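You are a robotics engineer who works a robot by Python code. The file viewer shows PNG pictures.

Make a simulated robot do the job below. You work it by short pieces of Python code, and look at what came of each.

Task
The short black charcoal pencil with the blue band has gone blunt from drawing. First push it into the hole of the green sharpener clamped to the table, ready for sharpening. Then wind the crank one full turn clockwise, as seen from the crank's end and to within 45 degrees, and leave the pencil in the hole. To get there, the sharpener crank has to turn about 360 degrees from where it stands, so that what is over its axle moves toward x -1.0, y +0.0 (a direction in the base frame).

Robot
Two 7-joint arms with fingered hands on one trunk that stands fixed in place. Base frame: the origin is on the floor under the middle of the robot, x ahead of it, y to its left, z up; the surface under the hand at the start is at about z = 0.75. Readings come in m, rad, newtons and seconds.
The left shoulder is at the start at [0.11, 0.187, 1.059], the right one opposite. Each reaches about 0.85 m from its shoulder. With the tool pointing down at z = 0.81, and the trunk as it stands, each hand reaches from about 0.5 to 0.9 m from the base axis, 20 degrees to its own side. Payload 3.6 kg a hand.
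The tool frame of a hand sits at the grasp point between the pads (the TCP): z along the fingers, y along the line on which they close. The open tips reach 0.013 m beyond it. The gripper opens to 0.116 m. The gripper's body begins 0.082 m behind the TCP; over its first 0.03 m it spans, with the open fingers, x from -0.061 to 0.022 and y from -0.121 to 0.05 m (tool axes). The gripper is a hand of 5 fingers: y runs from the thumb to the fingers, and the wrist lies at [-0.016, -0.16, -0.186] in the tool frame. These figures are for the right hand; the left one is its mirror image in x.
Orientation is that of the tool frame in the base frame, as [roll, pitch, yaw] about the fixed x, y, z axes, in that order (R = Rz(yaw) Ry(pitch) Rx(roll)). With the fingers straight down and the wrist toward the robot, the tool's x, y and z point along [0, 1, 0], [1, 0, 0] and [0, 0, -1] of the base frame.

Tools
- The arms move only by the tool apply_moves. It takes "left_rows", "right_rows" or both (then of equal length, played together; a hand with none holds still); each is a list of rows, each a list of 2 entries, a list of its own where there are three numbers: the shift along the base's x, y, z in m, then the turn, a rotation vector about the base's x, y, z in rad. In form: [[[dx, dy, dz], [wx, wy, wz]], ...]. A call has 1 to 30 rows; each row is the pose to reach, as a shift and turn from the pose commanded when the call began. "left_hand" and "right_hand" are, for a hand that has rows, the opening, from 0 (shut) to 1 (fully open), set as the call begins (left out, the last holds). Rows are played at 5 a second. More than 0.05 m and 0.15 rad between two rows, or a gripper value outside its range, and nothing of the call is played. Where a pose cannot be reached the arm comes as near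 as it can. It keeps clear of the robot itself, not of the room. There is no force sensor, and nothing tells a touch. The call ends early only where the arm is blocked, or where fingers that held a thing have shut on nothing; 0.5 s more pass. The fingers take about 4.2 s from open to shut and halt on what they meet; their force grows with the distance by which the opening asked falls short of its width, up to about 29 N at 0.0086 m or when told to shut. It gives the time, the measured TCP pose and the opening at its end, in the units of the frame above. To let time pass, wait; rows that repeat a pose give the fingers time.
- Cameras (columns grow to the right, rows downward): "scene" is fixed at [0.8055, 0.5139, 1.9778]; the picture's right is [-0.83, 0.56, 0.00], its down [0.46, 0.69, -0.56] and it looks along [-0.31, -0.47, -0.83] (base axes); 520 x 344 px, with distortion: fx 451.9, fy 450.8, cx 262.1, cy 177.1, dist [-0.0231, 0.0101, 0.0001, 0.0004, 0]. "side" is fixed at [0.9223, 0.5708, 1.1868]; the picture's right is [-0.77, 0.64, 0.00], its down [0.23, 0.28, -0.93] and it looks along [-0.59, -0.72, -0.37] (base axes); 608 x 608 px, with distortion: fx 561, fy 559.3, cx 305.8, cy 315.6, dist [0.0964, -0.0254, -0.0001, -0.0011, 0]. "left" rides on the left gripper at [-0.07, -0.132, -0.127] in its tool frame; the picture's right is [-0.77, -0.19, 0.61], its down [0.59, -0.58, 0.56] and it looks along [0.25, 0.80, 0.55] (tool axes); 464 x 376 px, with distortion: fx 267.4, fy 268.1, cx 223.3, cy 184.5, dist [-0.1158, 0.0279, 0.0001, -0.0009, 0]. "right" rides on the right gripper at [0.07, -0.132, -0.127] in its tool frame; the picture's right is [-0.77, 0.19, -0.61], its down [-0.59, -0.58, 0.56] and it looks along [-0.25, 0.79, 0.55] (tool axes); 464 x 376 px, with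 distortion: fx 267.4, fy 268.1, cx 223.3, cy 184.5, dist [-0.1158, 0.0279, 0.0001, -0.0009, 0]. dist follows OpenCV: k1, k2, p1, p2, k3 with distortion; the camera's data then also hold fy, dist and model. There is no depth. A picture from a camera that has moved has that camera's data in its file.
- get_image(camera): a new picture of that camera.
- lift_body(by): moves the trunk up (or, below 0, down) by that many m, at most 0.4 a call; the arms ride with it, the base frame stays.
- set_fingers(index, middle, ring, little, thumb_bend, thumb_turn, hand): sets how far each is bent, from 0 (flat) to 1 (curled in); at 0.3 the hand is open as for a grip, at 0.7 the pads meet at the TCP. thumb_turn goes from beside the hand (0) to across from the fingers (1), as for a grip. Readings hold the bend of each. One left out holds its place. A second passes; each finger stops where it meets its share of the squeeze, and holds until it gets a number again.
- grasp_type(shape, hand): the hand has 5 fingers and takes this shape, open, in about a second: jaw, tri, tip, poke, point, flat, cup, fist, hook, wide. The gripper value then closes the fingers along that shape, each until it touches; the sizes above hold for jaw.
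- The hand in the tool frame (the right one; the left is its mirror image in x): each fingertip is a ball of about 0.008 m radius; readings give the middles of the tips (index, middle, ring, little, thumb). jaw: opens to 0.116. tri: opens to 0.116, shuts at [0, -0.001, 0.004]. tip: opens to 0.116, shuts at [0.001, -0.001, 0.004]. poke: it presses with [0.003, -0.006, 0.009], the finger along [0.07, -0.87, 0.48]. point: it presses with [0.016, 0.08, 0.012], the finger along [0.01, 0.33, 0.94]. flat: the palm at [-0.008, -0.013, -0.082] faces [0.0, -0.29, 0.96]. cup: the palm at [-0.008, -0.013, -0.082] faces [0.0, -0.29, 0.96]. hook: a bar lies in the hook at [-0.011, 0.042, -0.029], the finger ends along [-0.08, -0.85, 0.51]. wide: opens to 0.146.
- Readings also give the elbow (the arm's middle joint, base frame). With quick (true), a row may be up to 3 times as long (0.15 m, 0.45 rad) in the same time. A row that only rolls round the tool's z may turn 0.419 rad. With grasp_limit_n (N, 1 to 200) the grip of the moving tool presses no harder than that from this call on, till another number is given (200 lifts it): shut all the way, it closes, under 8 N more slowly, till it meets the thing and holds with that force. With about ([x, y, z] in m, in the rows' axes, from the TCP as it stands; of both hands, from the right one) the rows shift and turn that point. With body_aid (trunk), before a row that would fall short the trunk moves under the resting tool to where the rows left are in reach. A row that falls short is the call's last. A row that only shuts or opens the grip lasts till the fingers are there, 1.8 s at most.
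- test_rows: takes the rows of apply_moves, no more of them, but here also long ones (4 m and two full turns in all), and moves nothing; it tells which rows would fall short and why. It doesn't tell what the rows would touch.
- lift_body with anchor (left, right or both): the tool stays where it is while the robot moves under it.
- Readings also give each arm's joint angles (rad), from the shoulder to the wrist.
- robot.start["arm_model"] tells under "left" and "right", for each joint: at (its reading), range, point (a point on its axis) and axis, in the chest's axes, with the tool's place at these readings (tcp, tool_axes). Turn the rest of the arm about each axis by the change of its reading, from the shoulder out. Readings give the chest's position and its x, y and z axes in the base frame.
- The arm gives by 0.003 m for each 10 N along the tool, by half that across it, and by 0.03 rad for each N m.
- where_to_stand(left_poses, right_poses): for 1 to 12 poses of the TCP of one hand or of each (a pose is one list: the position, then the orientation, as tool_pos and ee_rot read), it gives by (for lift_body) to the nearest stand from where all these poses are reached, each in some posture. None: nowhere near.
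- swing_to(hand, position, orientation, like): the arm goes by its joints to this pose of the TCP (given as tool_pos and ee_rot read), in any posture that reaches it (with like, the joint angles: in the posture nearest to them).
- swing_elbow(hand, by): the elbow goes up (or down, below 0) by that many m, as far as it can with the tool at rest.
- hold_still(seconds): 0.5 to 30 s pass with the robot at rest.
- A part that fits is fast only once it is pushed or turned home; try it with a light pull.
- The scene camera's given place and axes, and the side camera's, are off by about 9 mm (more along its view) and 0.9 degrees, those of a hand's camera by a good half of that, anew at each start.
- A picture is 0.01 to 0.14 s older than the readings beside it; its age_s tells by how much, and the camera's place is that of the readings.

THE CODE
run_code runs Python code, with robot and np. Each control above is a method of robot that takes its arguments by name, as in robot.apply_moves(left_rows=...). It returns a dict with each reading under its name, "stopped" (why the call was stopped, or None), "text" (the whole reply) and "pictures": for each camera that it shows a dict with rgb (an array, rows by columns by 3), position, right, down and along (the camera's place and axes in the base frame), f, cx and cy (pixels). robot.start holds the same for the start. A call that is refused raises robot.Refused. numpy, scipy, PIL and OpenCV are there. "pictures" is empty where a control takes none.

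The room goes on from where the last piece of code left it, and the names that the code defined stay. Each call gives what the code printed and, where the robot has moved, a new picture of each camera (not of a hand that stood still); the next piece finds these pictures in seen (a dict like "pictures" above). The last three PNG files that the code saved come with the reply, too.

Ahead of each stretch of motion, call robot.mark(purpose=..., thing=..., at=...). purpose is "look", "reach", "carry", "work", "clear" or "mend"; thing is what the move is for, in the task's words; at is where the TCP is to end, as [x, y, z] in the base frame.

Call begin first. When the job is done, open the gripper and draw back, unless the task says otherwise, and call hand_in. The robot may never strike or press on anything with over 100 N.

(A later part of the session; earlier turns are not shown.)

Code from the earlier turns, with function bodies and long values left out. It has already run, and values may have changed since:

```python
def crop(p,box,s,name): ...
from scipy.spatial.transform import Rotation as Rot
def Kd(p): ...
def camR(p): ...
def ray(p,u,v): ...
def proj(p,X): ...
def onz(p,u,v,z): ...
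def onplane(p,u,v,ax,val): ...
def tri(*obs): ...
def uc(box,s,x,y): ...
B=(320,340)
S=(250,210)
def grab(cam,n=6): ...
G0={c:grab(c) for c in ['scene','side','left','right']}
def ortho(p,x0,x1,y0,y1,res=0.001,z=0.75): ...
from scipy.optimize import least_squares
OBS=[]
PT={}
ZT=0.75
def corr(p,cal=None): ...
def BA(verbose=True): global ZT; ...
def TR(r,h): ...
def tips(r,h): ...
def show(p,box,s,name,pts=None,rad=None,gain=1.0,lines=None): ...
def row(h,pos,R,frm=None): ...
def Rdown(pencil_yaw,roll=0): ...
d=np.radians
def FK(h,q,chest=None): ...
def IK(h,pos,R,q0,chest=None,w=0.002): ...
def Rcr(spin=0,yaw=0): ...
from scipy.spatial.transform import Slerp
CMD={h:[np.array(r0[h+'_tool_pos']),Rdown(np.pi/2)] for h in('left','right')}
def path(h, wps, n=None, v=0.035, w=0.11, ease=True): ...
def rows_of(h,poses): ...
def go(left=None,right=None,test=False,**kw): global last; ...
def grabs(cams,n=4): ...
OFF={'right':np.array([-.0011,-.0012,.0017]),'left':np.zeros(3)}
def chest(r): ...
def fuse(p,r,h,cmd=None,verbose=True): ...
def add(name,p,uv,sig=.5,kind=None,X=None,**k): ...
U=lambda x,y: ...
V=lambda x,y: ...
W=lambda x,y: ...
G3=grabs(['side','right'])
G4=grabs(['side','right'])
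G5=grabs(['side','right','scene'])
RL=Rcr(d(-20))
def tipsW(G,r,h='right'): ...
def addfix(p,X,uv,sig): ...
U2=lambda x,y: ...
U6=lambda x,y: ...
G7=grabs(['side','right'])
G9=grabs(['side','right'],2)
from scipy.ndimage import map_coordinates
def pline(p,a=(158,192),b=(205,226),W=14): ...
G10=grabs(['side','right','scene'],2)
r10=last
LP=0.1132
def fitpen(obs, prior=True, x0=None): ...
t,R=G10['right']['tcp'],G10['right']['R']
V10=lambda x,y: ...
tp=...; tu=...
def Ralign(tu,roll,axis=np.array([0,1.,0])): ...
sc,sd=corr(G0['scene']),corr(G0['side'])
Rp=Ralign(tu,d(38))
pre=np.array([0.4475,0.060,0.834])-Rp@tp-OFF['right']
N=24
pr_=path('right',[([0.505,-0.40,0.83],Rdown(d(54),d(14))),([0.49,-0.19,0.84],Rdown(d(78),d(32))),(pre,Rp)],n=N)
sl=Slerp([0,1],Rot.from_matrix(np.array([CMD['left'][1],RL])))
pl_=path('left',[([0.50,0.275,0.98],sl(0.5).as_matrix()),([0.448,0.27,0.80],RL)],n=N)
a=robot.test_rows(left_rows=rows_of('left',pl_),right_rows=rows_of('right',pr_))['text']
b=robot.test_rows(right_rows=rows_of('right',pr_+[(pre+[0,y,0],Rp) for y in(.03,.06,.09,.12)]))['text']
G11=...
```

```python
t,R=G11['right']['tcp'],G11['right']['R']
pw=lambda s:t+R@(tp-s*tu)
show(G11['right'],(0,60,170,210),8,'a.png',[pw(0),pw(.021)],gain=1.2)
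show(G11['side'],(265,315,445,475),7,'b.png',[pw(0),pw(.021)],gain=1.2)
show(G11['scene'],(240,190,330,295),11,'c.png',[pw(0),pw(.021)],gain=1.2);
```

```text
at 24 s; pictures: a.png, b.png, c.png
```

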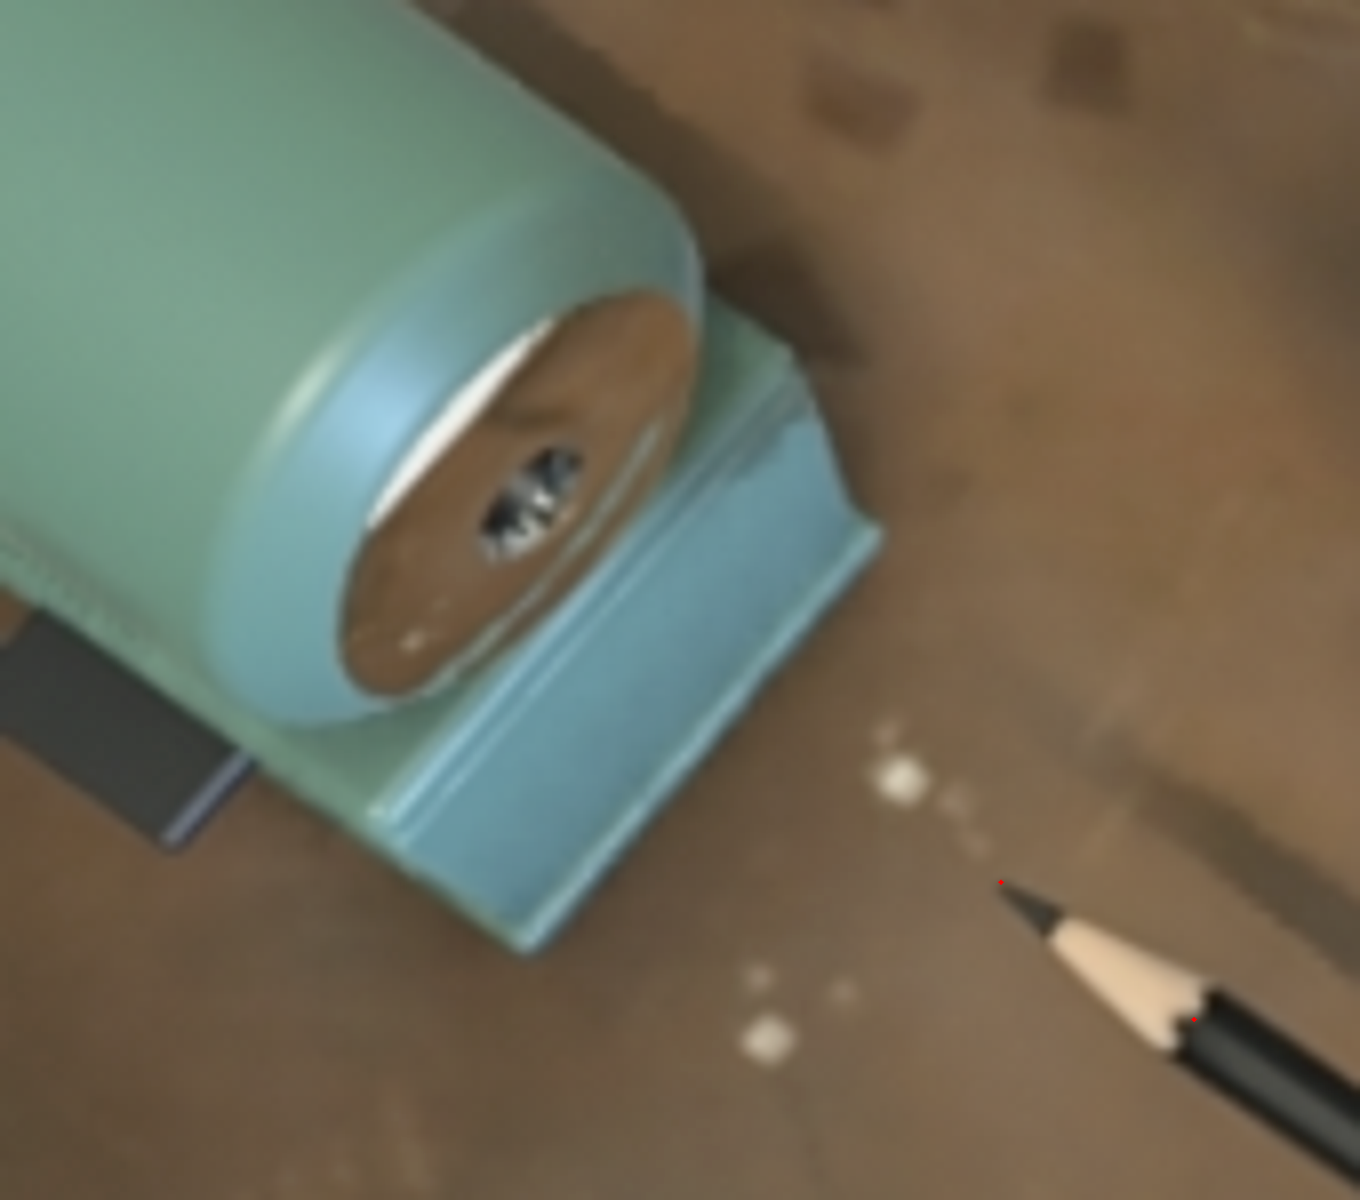

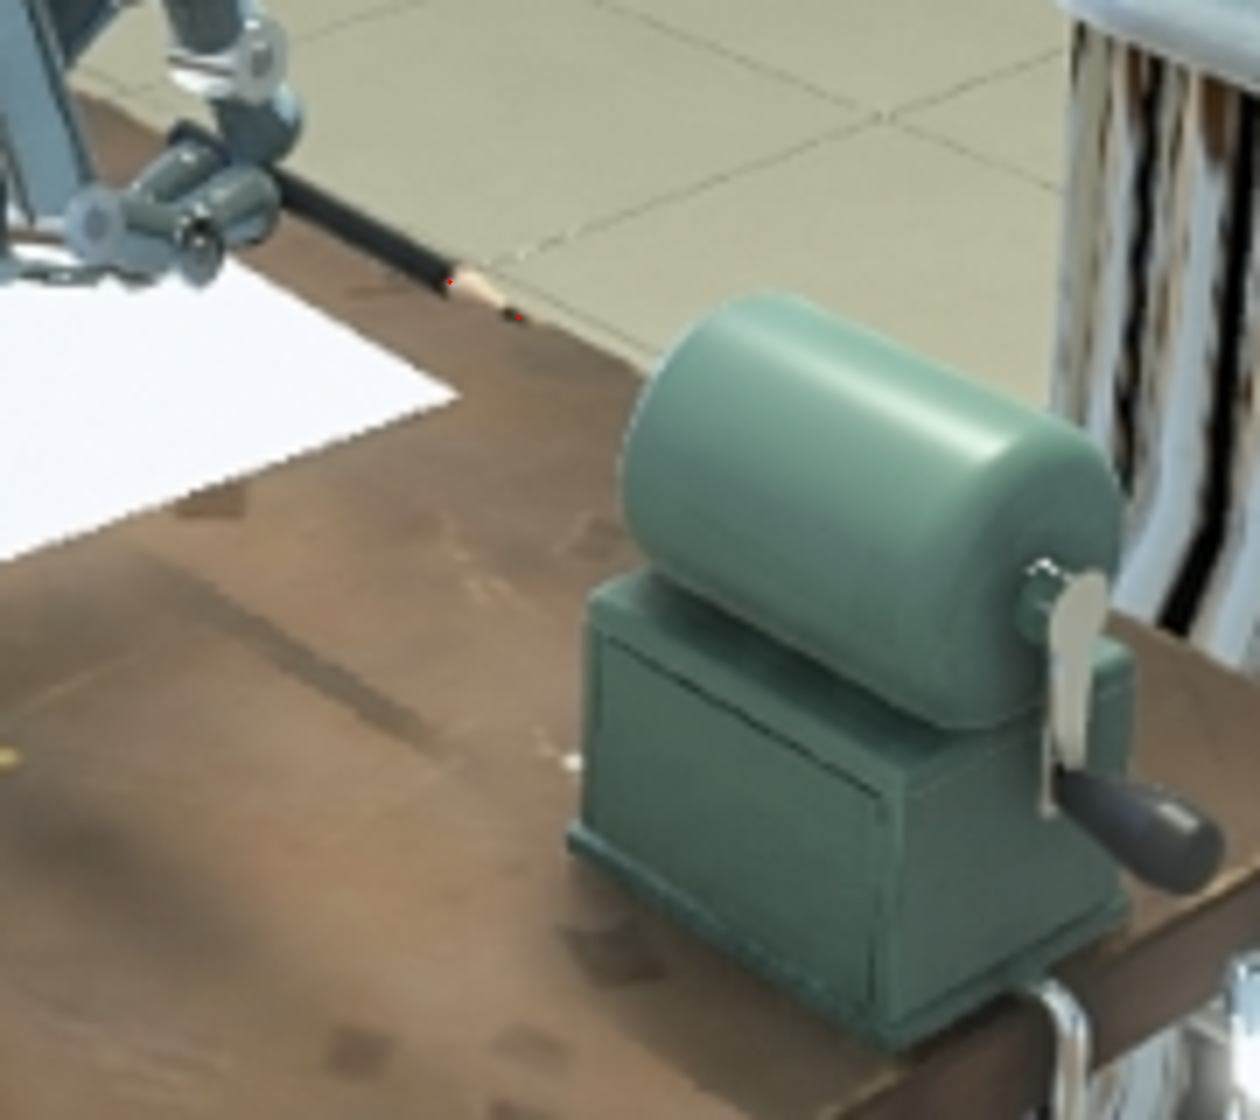

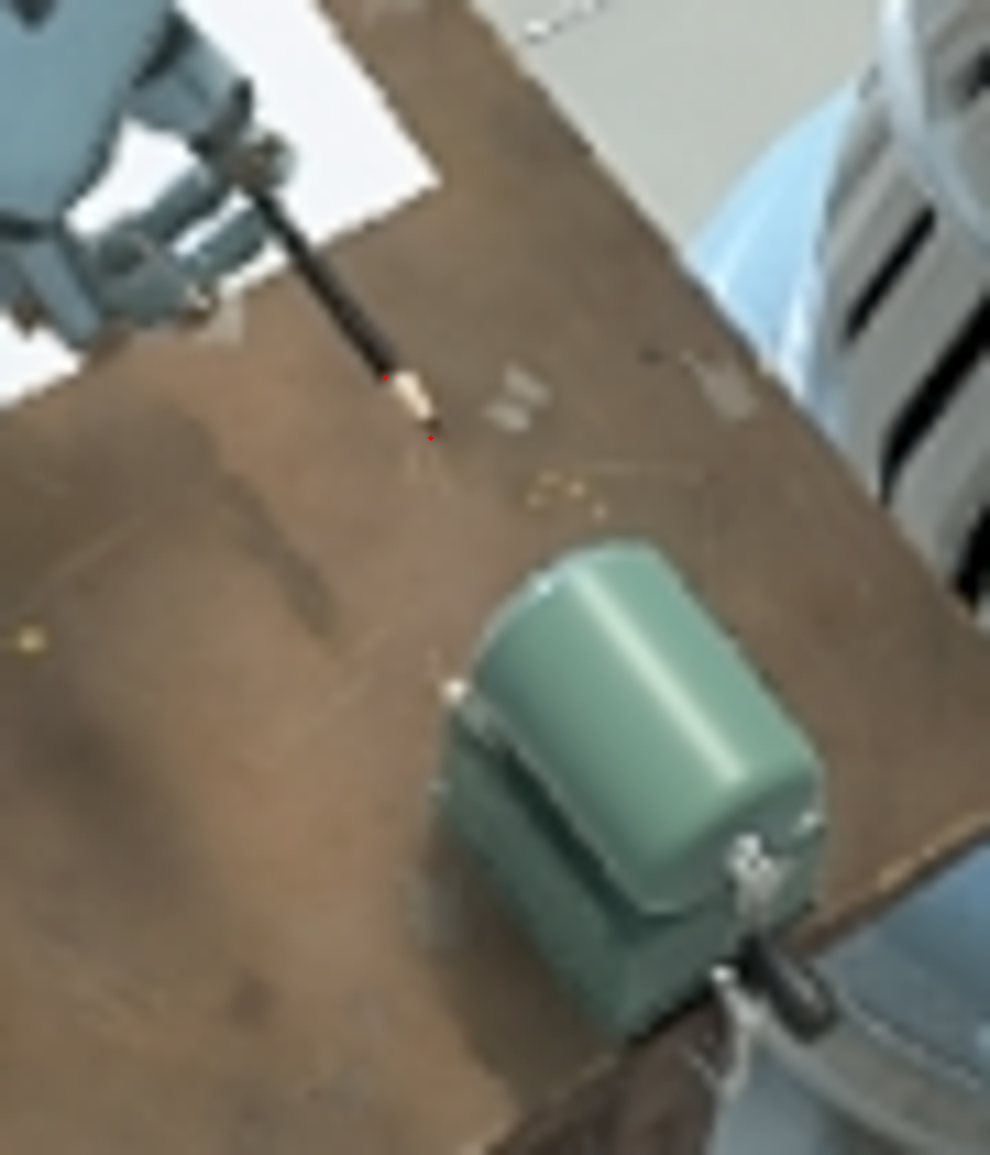

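```python
tpts=[PT[n]['X'] for n in PT if n[0]=='t']
show(G11['right'],(0,0,464,376),3,'a.png',tpts,gain=1.2)
show(G11['left'],(200,190,400,376),7,'b.png',tpts+[pw(0),pw(.021),pw(.06)],gain=1.5);
```

```text
at 24 s; pictures: a.png, b.png
```

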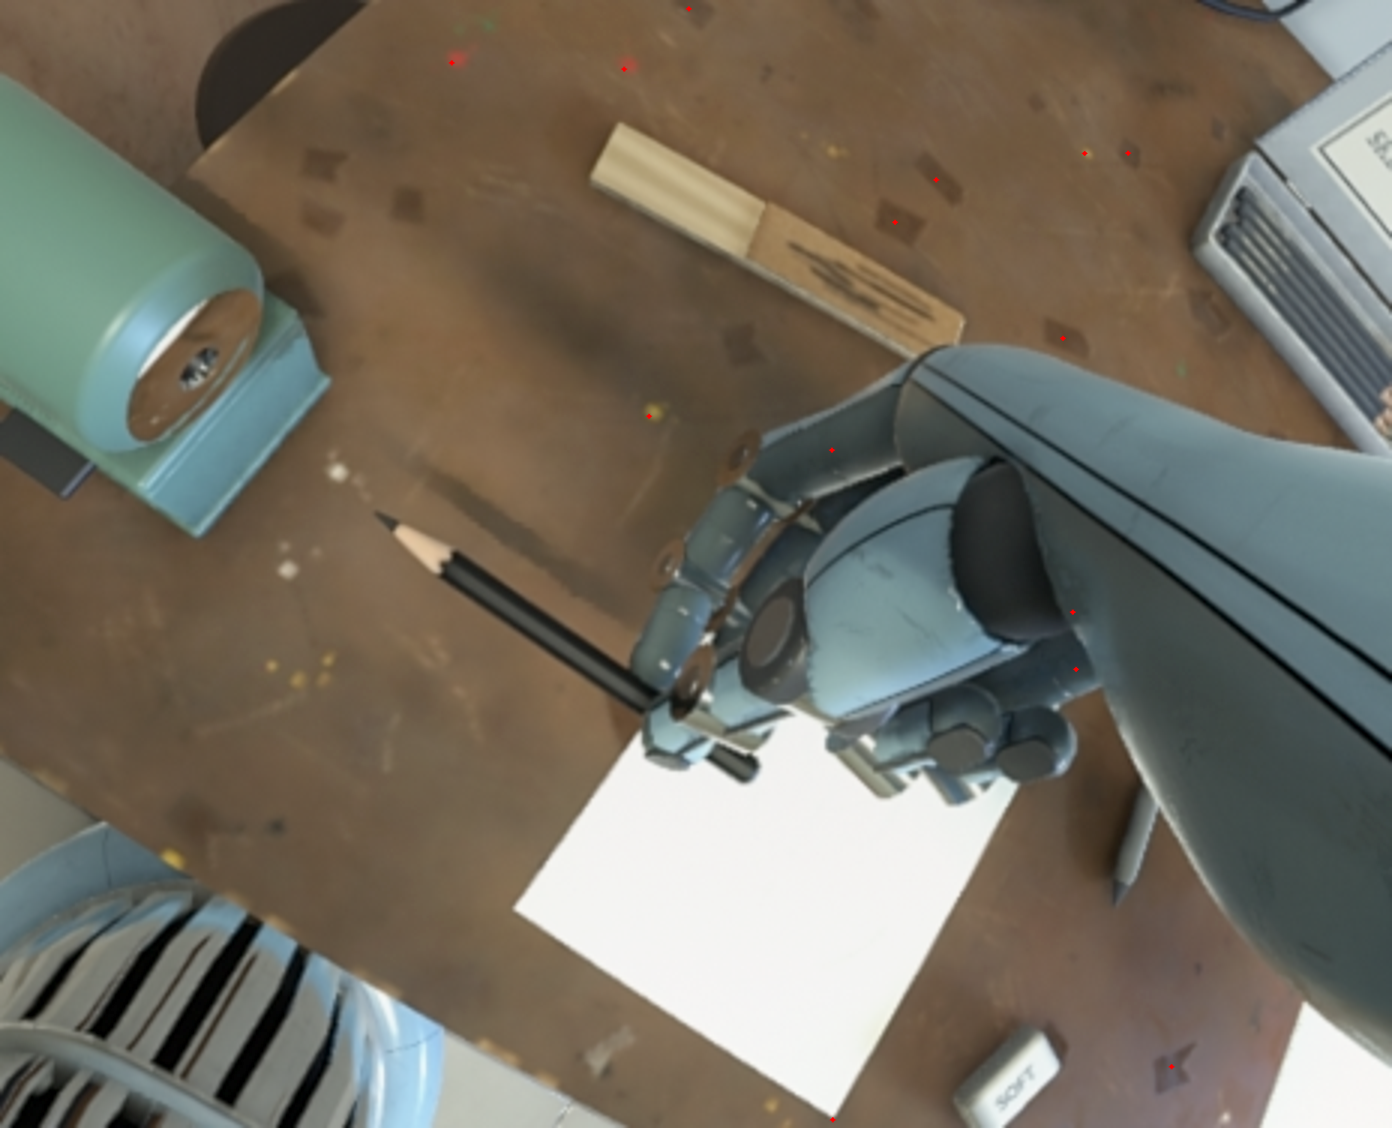

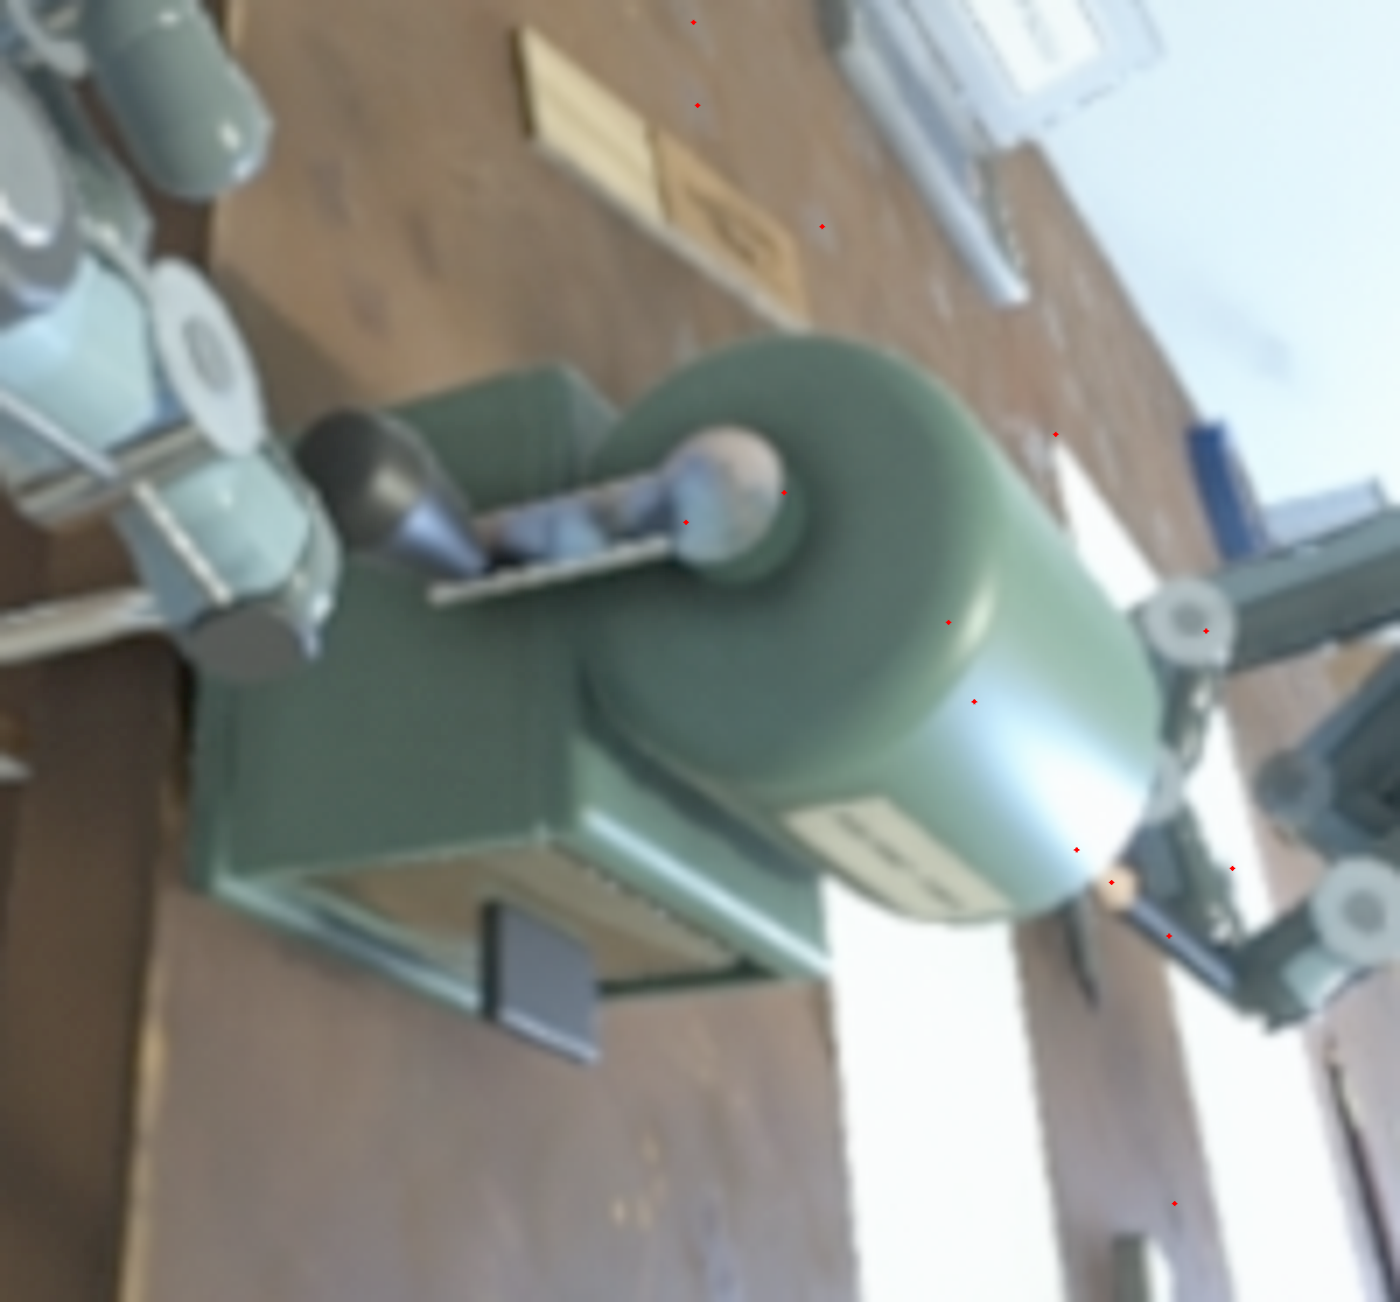

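```python
R3=lambda x,y:uc((0,0),3,x,y);R8=lambda x,y:uc((0,60),8,x,y);S7=lambda x,y:uc((265,315),7,x,y);C11=lambda x,y:uc((240,190),11,x,y);L7=lambda x,y:uc((200,190),7,x,y);L0=lambda x,y:uc((300,280),6,x,y)
g=G11
for n,xy in dict(t10=(458,60),t9=(629,66),t7=(697,10),t4=(940,179),t5=(901,222),t6=(1067,338),t3=(1087,153),t22=(1131,154),t11=(653,412),t14=(834,1117),t20=(1174,1069),pc=(513,908),w1=(338,471),s1=(324,164),s2=(407,205),s3=(323,218)).items(): add(n,g['right'],R3(*xy),.6)
for n,xy in dict(pc=(460,396),w1=(571,762),s2=(358,1056),s3=(505,1049)).items(): add(n,g['side'],S7(*xy),.4)
for n,xy in dict(pc=(440,183),w1=(456,689)).items(): add(n,g['scene'],C11(*xy),.3)
for n,xy in dict(w1=(795,409),s1=(309,221),s2=(402,139),s3=(387,256)).items(): add(n,G0['left'],L0(*xy),.5)
add('tip11',g['right'],R8(997,880),.4,'free',pw(0));add('tip11',g['side'],S7(527,321),.6);add('tip11',g['scene'],C11(440,436),.6)
add('cone11',g['right'],R8(1193,1022),.4,'free',pw(.021));add('cone11',g['side'],S7(449,278),.3);add('cone11',g['scene'],C11(393,375),.3);add('cone11',g['left'],L7(1118,890),.7)
add('axle',g['left'],L7(724,494),.5,'free',[.4476,.2013,.8348]);add('axle',g['side'],S7(1080,604),.5);add('axle',g['scene'],C11(757,875),.7)
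add('stick1',g['left'],L7(523,27),.7,'free',[.63,.09,.755]);add('stick1',g['right'],R3(618,123),.5)
add('stick2',g['left'],L7(537,135),.7,'free',[.60,.085,.755]);add('stick2',g['right'],R3(590,175),.5)
add('stick1',g['side'],(259.5,462),.7);add('stick2',g['side'],(259.5,462),.7);OBS.pop();OBS.pop()
BA()
for n in('tip11','cone11','axle'):print(n,PT[n])
SIL=[(g['right'],R8,[(405,0),(530,90),(650,177)],.3),(g['right'],R8,[(130,630),(240,702)],1.0),
(g['side'],S7,[(820,301),(940,360),(1060,419),(680,585),(800,652),(920,717)],.5),
(g['scene'],C11,[(670,562),(740,660),(805,750),(500,735),(560,815),(620,892)],1.0),
(g['left'],L7,[(950,395),(1040,500),(1125,610),(640,757),(760,835),(870,900)],.7)]
def cylres(x):
    a=np.array([x[3],1,x[4]]);c=np.array([x[0],.15,x[1]]);r=[]
    for p,f,L,sg in SIL:
        for xy in L:
            o,v=ray(corr(p),*f(*xy));n=np.cross(a,v);r.append((abs((o-c)@n)/np.linalg.norm(n)-x[2])*1000/sg)
    r+=list((proj(corr(g['right']),c+a*(x[5]-.15))[0]-R8(531,504))/.5)
    r+=list(((c+a*(PT['axle']['X'][1]-.15))-PT['axle']['X'])*1000/.7)
    r+=[x[3]/.03,x[4]/.002]
    return np.array(r)
s=least_squares(cylres,[.4475,.834,.03,0,0,.11]);print(s.x,s.fun.round(1),np.sqrt(np.diag(np.linalg.inv(s.jac.T@s.jac))))
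cy=s.x;AX=np.array([cy[3],1,cy[4]]);HOLE=np.array([cy[0],.15,cy[1]])+AX*(cy[5]-.15);print('hole',HOLE)
t,R=G11['right']['tcp'],G11['right']['R']
tp,tu=fitpen([(g['right'],t,R,0,R8(997,880),.4),(g['right'],t,R,.021,R8(1193,1022),.4),(g['right'],t,R,LP,U2(1243,783),.6),(g['side'],t,R,0,S7(527,321),.6),(g['side'],t,R,.021,S7(449,278),.3),(g['side'],t,R,LP,S7(178,135),.5),(g['scene'],t,R,.021,C11(393,375),.4),(g['left'],t,R,.021,L7(1118,890),.7)])
print('tip w',pw(0),'dir w',R@tu)
circ=lambda c,r:np.array([c+r*np.array([np.cos(a),0,np.sin(a)]) for a in np.linspace(0,2*np.pi,40)])
Ls=[circ(HOLE,.006),circ(HOLE,.02),circ(HOLE+[0,.012,0],cy[2]),circ(HOLE+[0,.07,0],cy[2]),np.array([HOLE+AX*k for k in np.linspace(-.17,.1,30)])]
show(g['right'],(0,60,280,280),5,'a.png',[pw(0),pw(.021),pw(LP)],gain=1.2,lines=Ls)
show(g['side'],(265,315,445,475),7,'b.png',[pw(0),pw(.021),pw(LP)],gain=1.2,lines=Ls);
```

```text
scene [-0.0011  0.0111 -0.006  -0.0084 -0.0024 -0.0046] [0.0038 0.0041 0.0026 0.0029 0.0026 0.0017]
side [-0.0029  0.0016 -0.0077 -0.0103 -0.0064  0.0024] [0.0009 0.0009 0.0014 0.001  0.0009 0.0011]
left [ 0.0001  0.0004  0.0014  0.006   0.0092 -0.0061] [0.0009 0.001  0.0012 0.0022 0.0023 0.0018]
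right [-0.004   0.003  -0.0039 -0.0049 -0.0043 -0.006 ] [0.0005 0.0005 0.0004 0.0011 0.0012 0.0008]
ZT 0.7509125877291383 0.0005352388391697502 rms 0.6035924490870529
out side s3 [1.6884 0.0877]
tip11 {'kind': 'free', 'X': array([0.4472, 0.0599, 0.8334]), 'sd': array([0.0005, 0.0005, 0.001 ])}
cone11 {'kind': 'free', 'X': array([0.4471, 0.0382, 0.8346]), 'sd': array([0.0005, 0.0005, 0.0006])}
axle {'kind': 'free', 'X': array([0.4503, 0.2038, 0.8354]), 'sd': array([0.0007, 0.0008, 0.0007])}
[ 0.4504  0.8342  0.029   0.0023 -0.0003  0.1119] [-0.8 -0.3 -0.  -0.2 -0.7  1.2  0.3 -0.5  1.   0.9  0.1  1.  -0.2 -1.1
  1.   0.8  0.2 -0.9  0.2  0.2  0.7 -0.2 -2.2  0.4 -0.5  0.3  0.  -1.7
  0.1 -0.2] [0.0002 0.0002 0.0001 0.0053 0.0019 0.0004]
hole [0.4503 0.1119 0.8342]
res [ 0.5  0.2  0.1 -0.9  1.1  0.7 -0.9 -1.4  2.2  0.8 -0.4  0.9 -0.2  0.1
 -0.3  0.3 -0.7] sd [0.0002 0.0003 0.0004 0.006  0.0068]
tip [0.0863 0.0028 0.0166] dir [0.9959 0.0575 0.0699] at grip [ 0.     -0.0022  0.0105]
tip w [0.4472 0.0595 0.8344] dir w [ 0.0023  1.     -0.0003]
at 24 s; pictures: a.png, b.png
```

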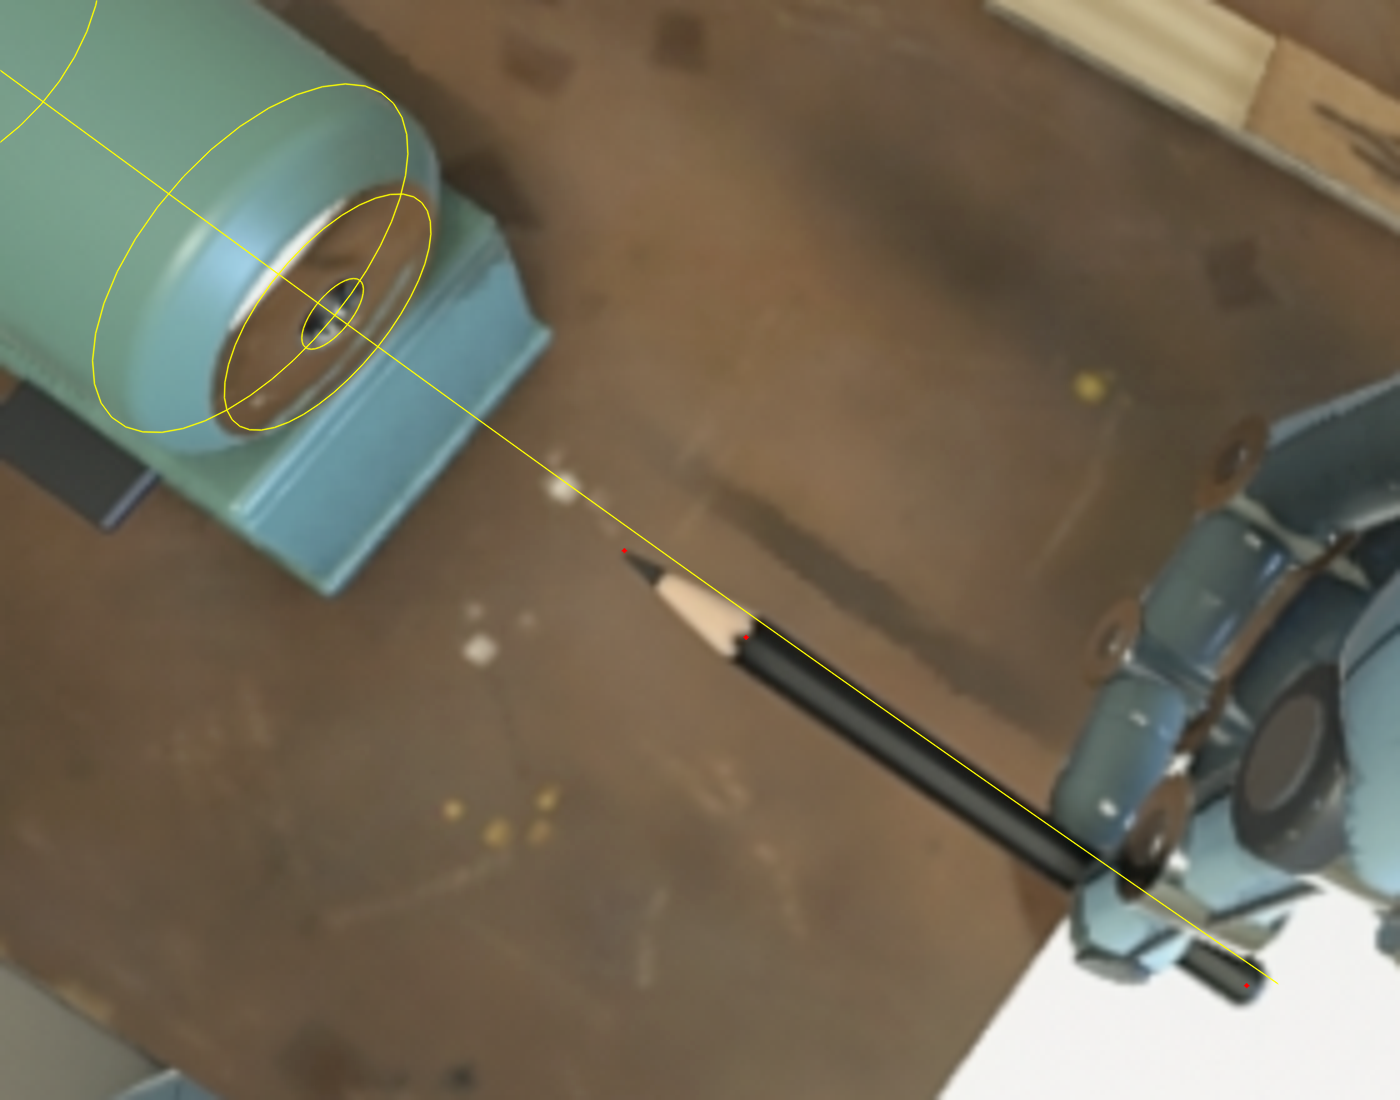

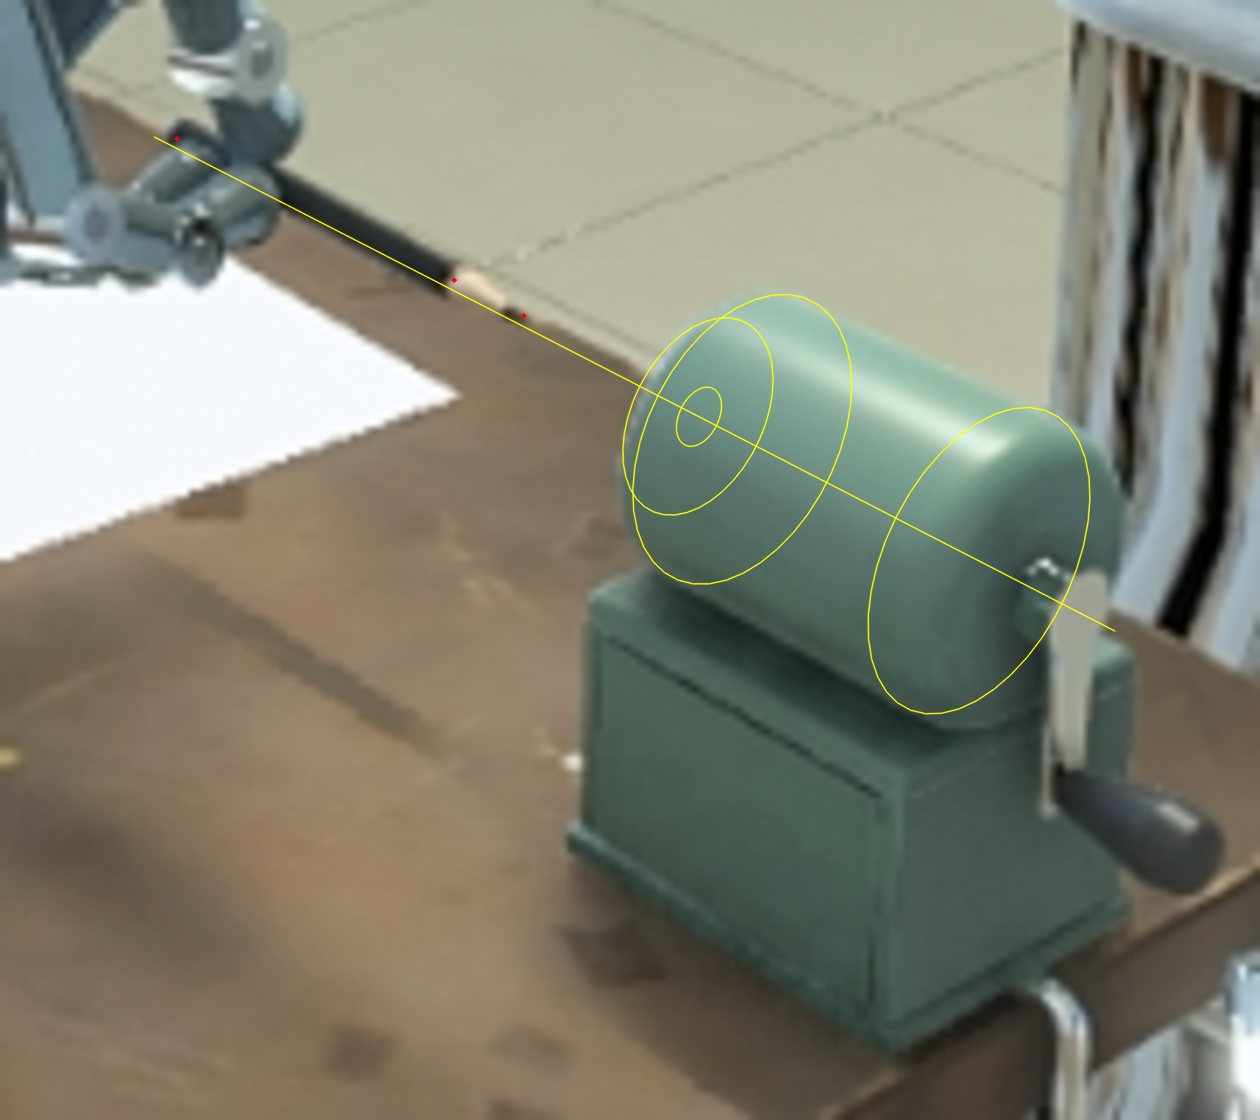

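```python
p0=CMD['right'][0].copy()
robot.mark(purpose='carry',thing='short black charcoal pencil with the blue band',at=[float(x) for x in p0+[.003,.049,0]])
r=go(right=path('right',[(p0+[.0030,.049,-.0002],Rp)],n=4))
def look(n=3):
    g=grabs(['side','right','scene','left'],n);g['r']=last
    fuse(g['right'],last,'right',CMD['right'][0],False);fuse(g['left'],last,'left',CMD['left'][0],False);print(g['right']['tcp'],g['left']['tcp']);return g
def showins(g):
    t,R=g['right']['tcp'],g['right']['R'];P_=[t+R@(tp-s*tu) for s in(0,.021,LP)];print('tip',P_[0],'depth',P_[0][1]-HOLE[1])
    show(g['right'],(50,100,290,290),6,'a.png',P_,gain=1.2,lines=[Ls[0],Ls[4]])
    show(g['side'],(280,325,420,435),9,'b.png',P_,gain=1.2,lines=[Ls[0],Ls[4]])
G12=look();showins(G12)
```

```text
right cmd [0.4588 0.0222 0.8405] meas [0.4576 0.0241 0.8384] err [-0.0012  0.0019 -0.0021] [ 0.0001  0.0005 -0.0017] open 0.0006 
 tips [[0.0094, 0.0065, 0.0046], [-0.0095, 0.0072, 0.0044], [-0.0252, -0.0268, -0.0565], [-0.0365, -0.0296, -0.0659], [0.0, -0.0101, 0.0041]] bend [0.7, 0.7, 0.98, 0.99, 0.69, 1.0] 
 q [1.454, 0.705, -0.934, 1.972, 1.307, -1.745, 1.48] elbow [0.4, -0.2876, 1.005]
stopped None t 25.0 chest [0.0663, 0.0005, 1.05]
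[0.4582 0.0235 0.84  ] [0.4472 0.271  0.801 ]
tip [0.4502 0.1108 0.833 ] depth -0.0011423698862140647
at 25 s; pictures: scene, right, side, a.png, b.png
```

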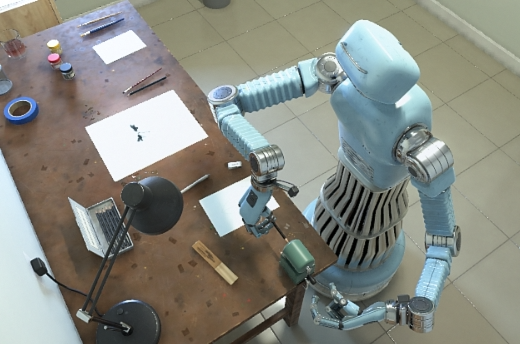

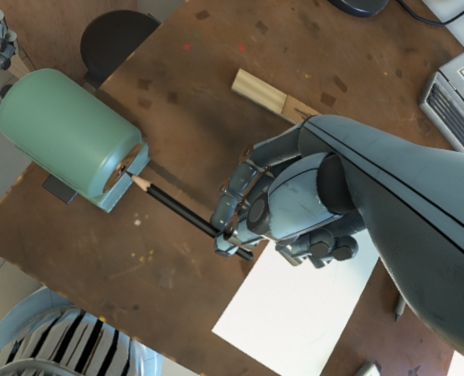

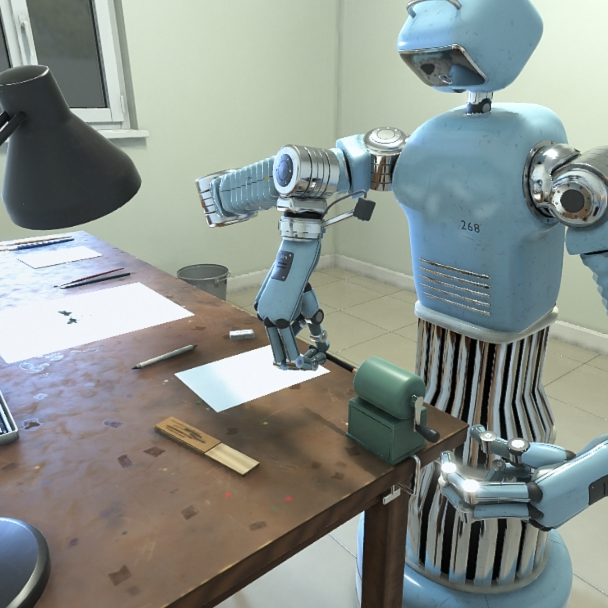

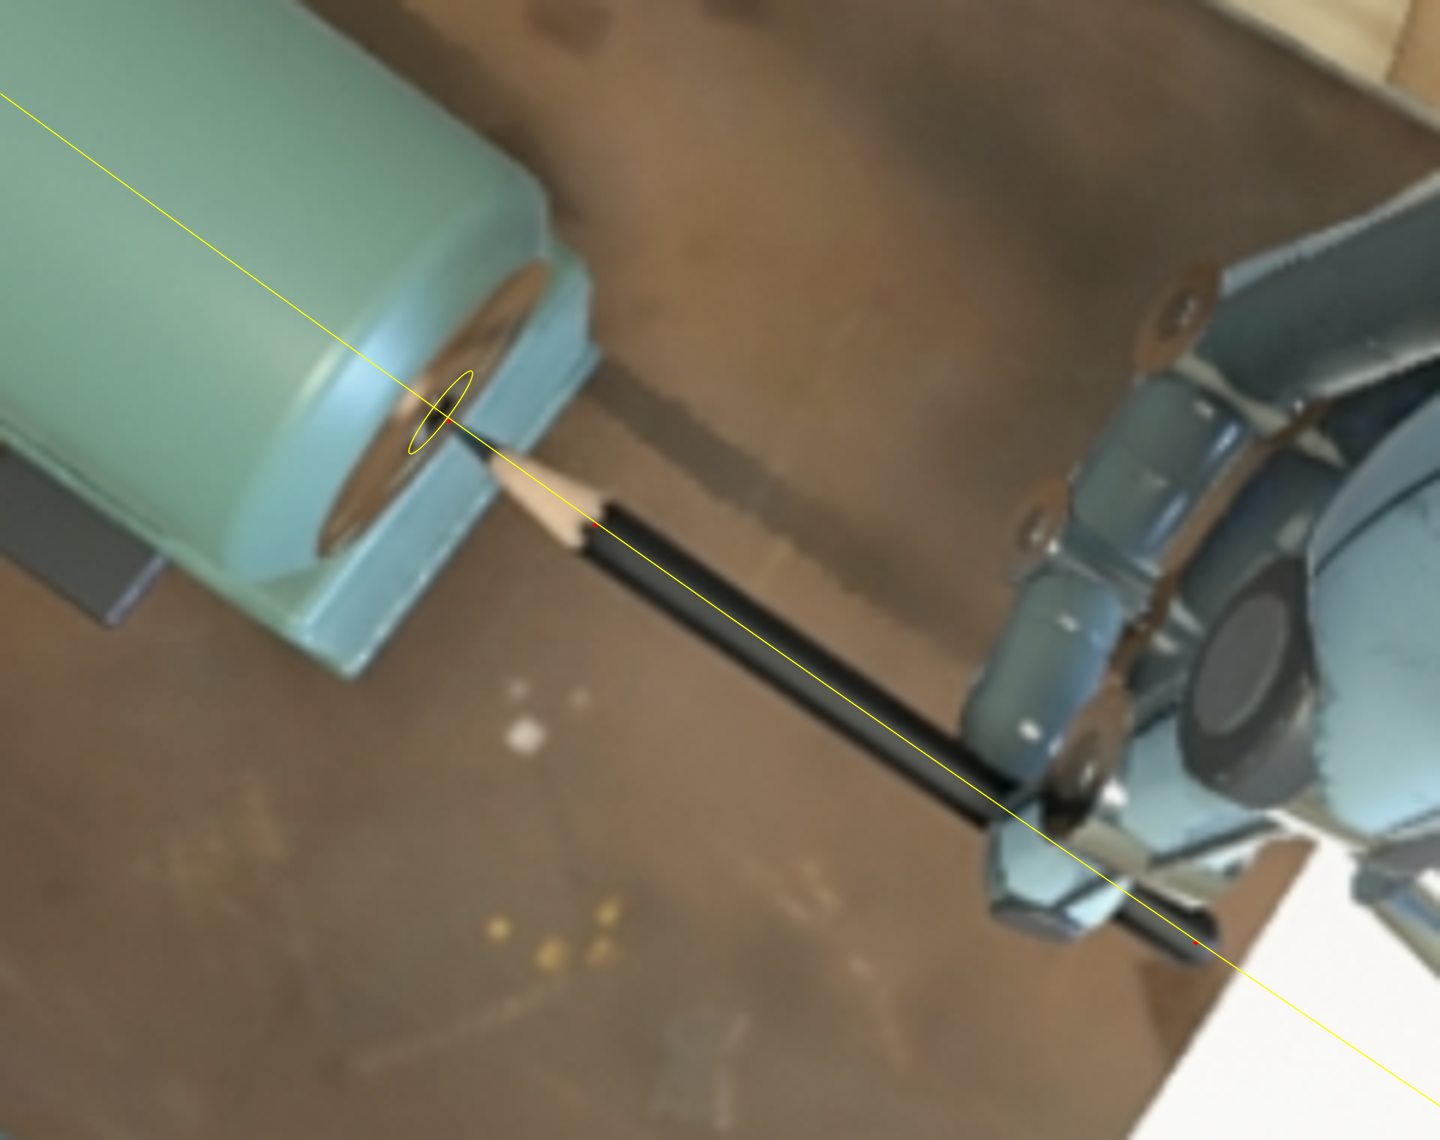

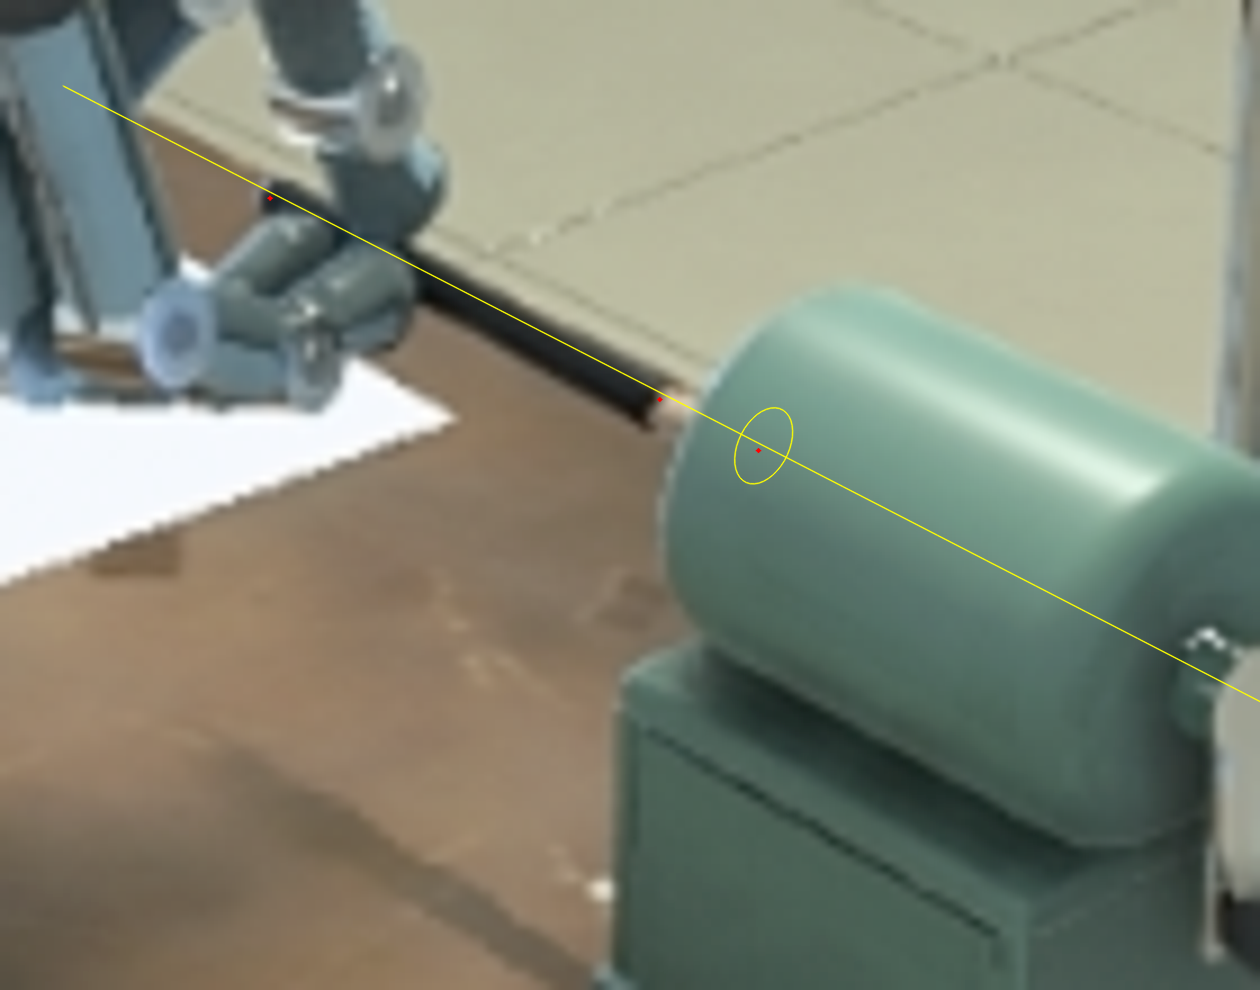

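```python
p0=CMD['right'][0].copy()
robot.mark(purpose='work',thing='short black charcoal pencil with the blue band',at=[float(x) for x in p0+[0,.05,0]])
r=go(right=[(p0+[0,y,.0006],Rp) for y in(.005,.012,.019,.026,.032)])
G13=look();showins(G13)
```

```text
right cmd [0.4588 0.0542 0.8411] meas [0.4577 0.0547 0.8407] err [-0.0011  0.0005 -0.0004] [ 0.0001  0.0005 -0.0017] open 0.0006 
 tips [[0.0094, 0.0065, 0.0046], [-0.0095, 0.0072, 0.0044], [-0.0252, -0.0268, -0.0565], [-0.0365, -0.0296, -0.0659], [0.0, -0.0101, 0.0041]] bend [0.7, 0.7, 0.98, 0.99, 0.69, 1.0] 
 q [1.494, 0.618, -0.956, 1.911, 1.29, -1.752, 1.51] elbow [0.408, -0.263, 1.0097]
stopped None t 26.4 chest [0.0663, 0.0005, 1.05]
[0.4583 0.0545 0.8411] [0.4472 0.2711 0.801 ]
tip [0.4503 0.1418 0.8341] depth 0.02986308601846284
at 26 s; pictures: scene, right, side, a.png, b.png
```

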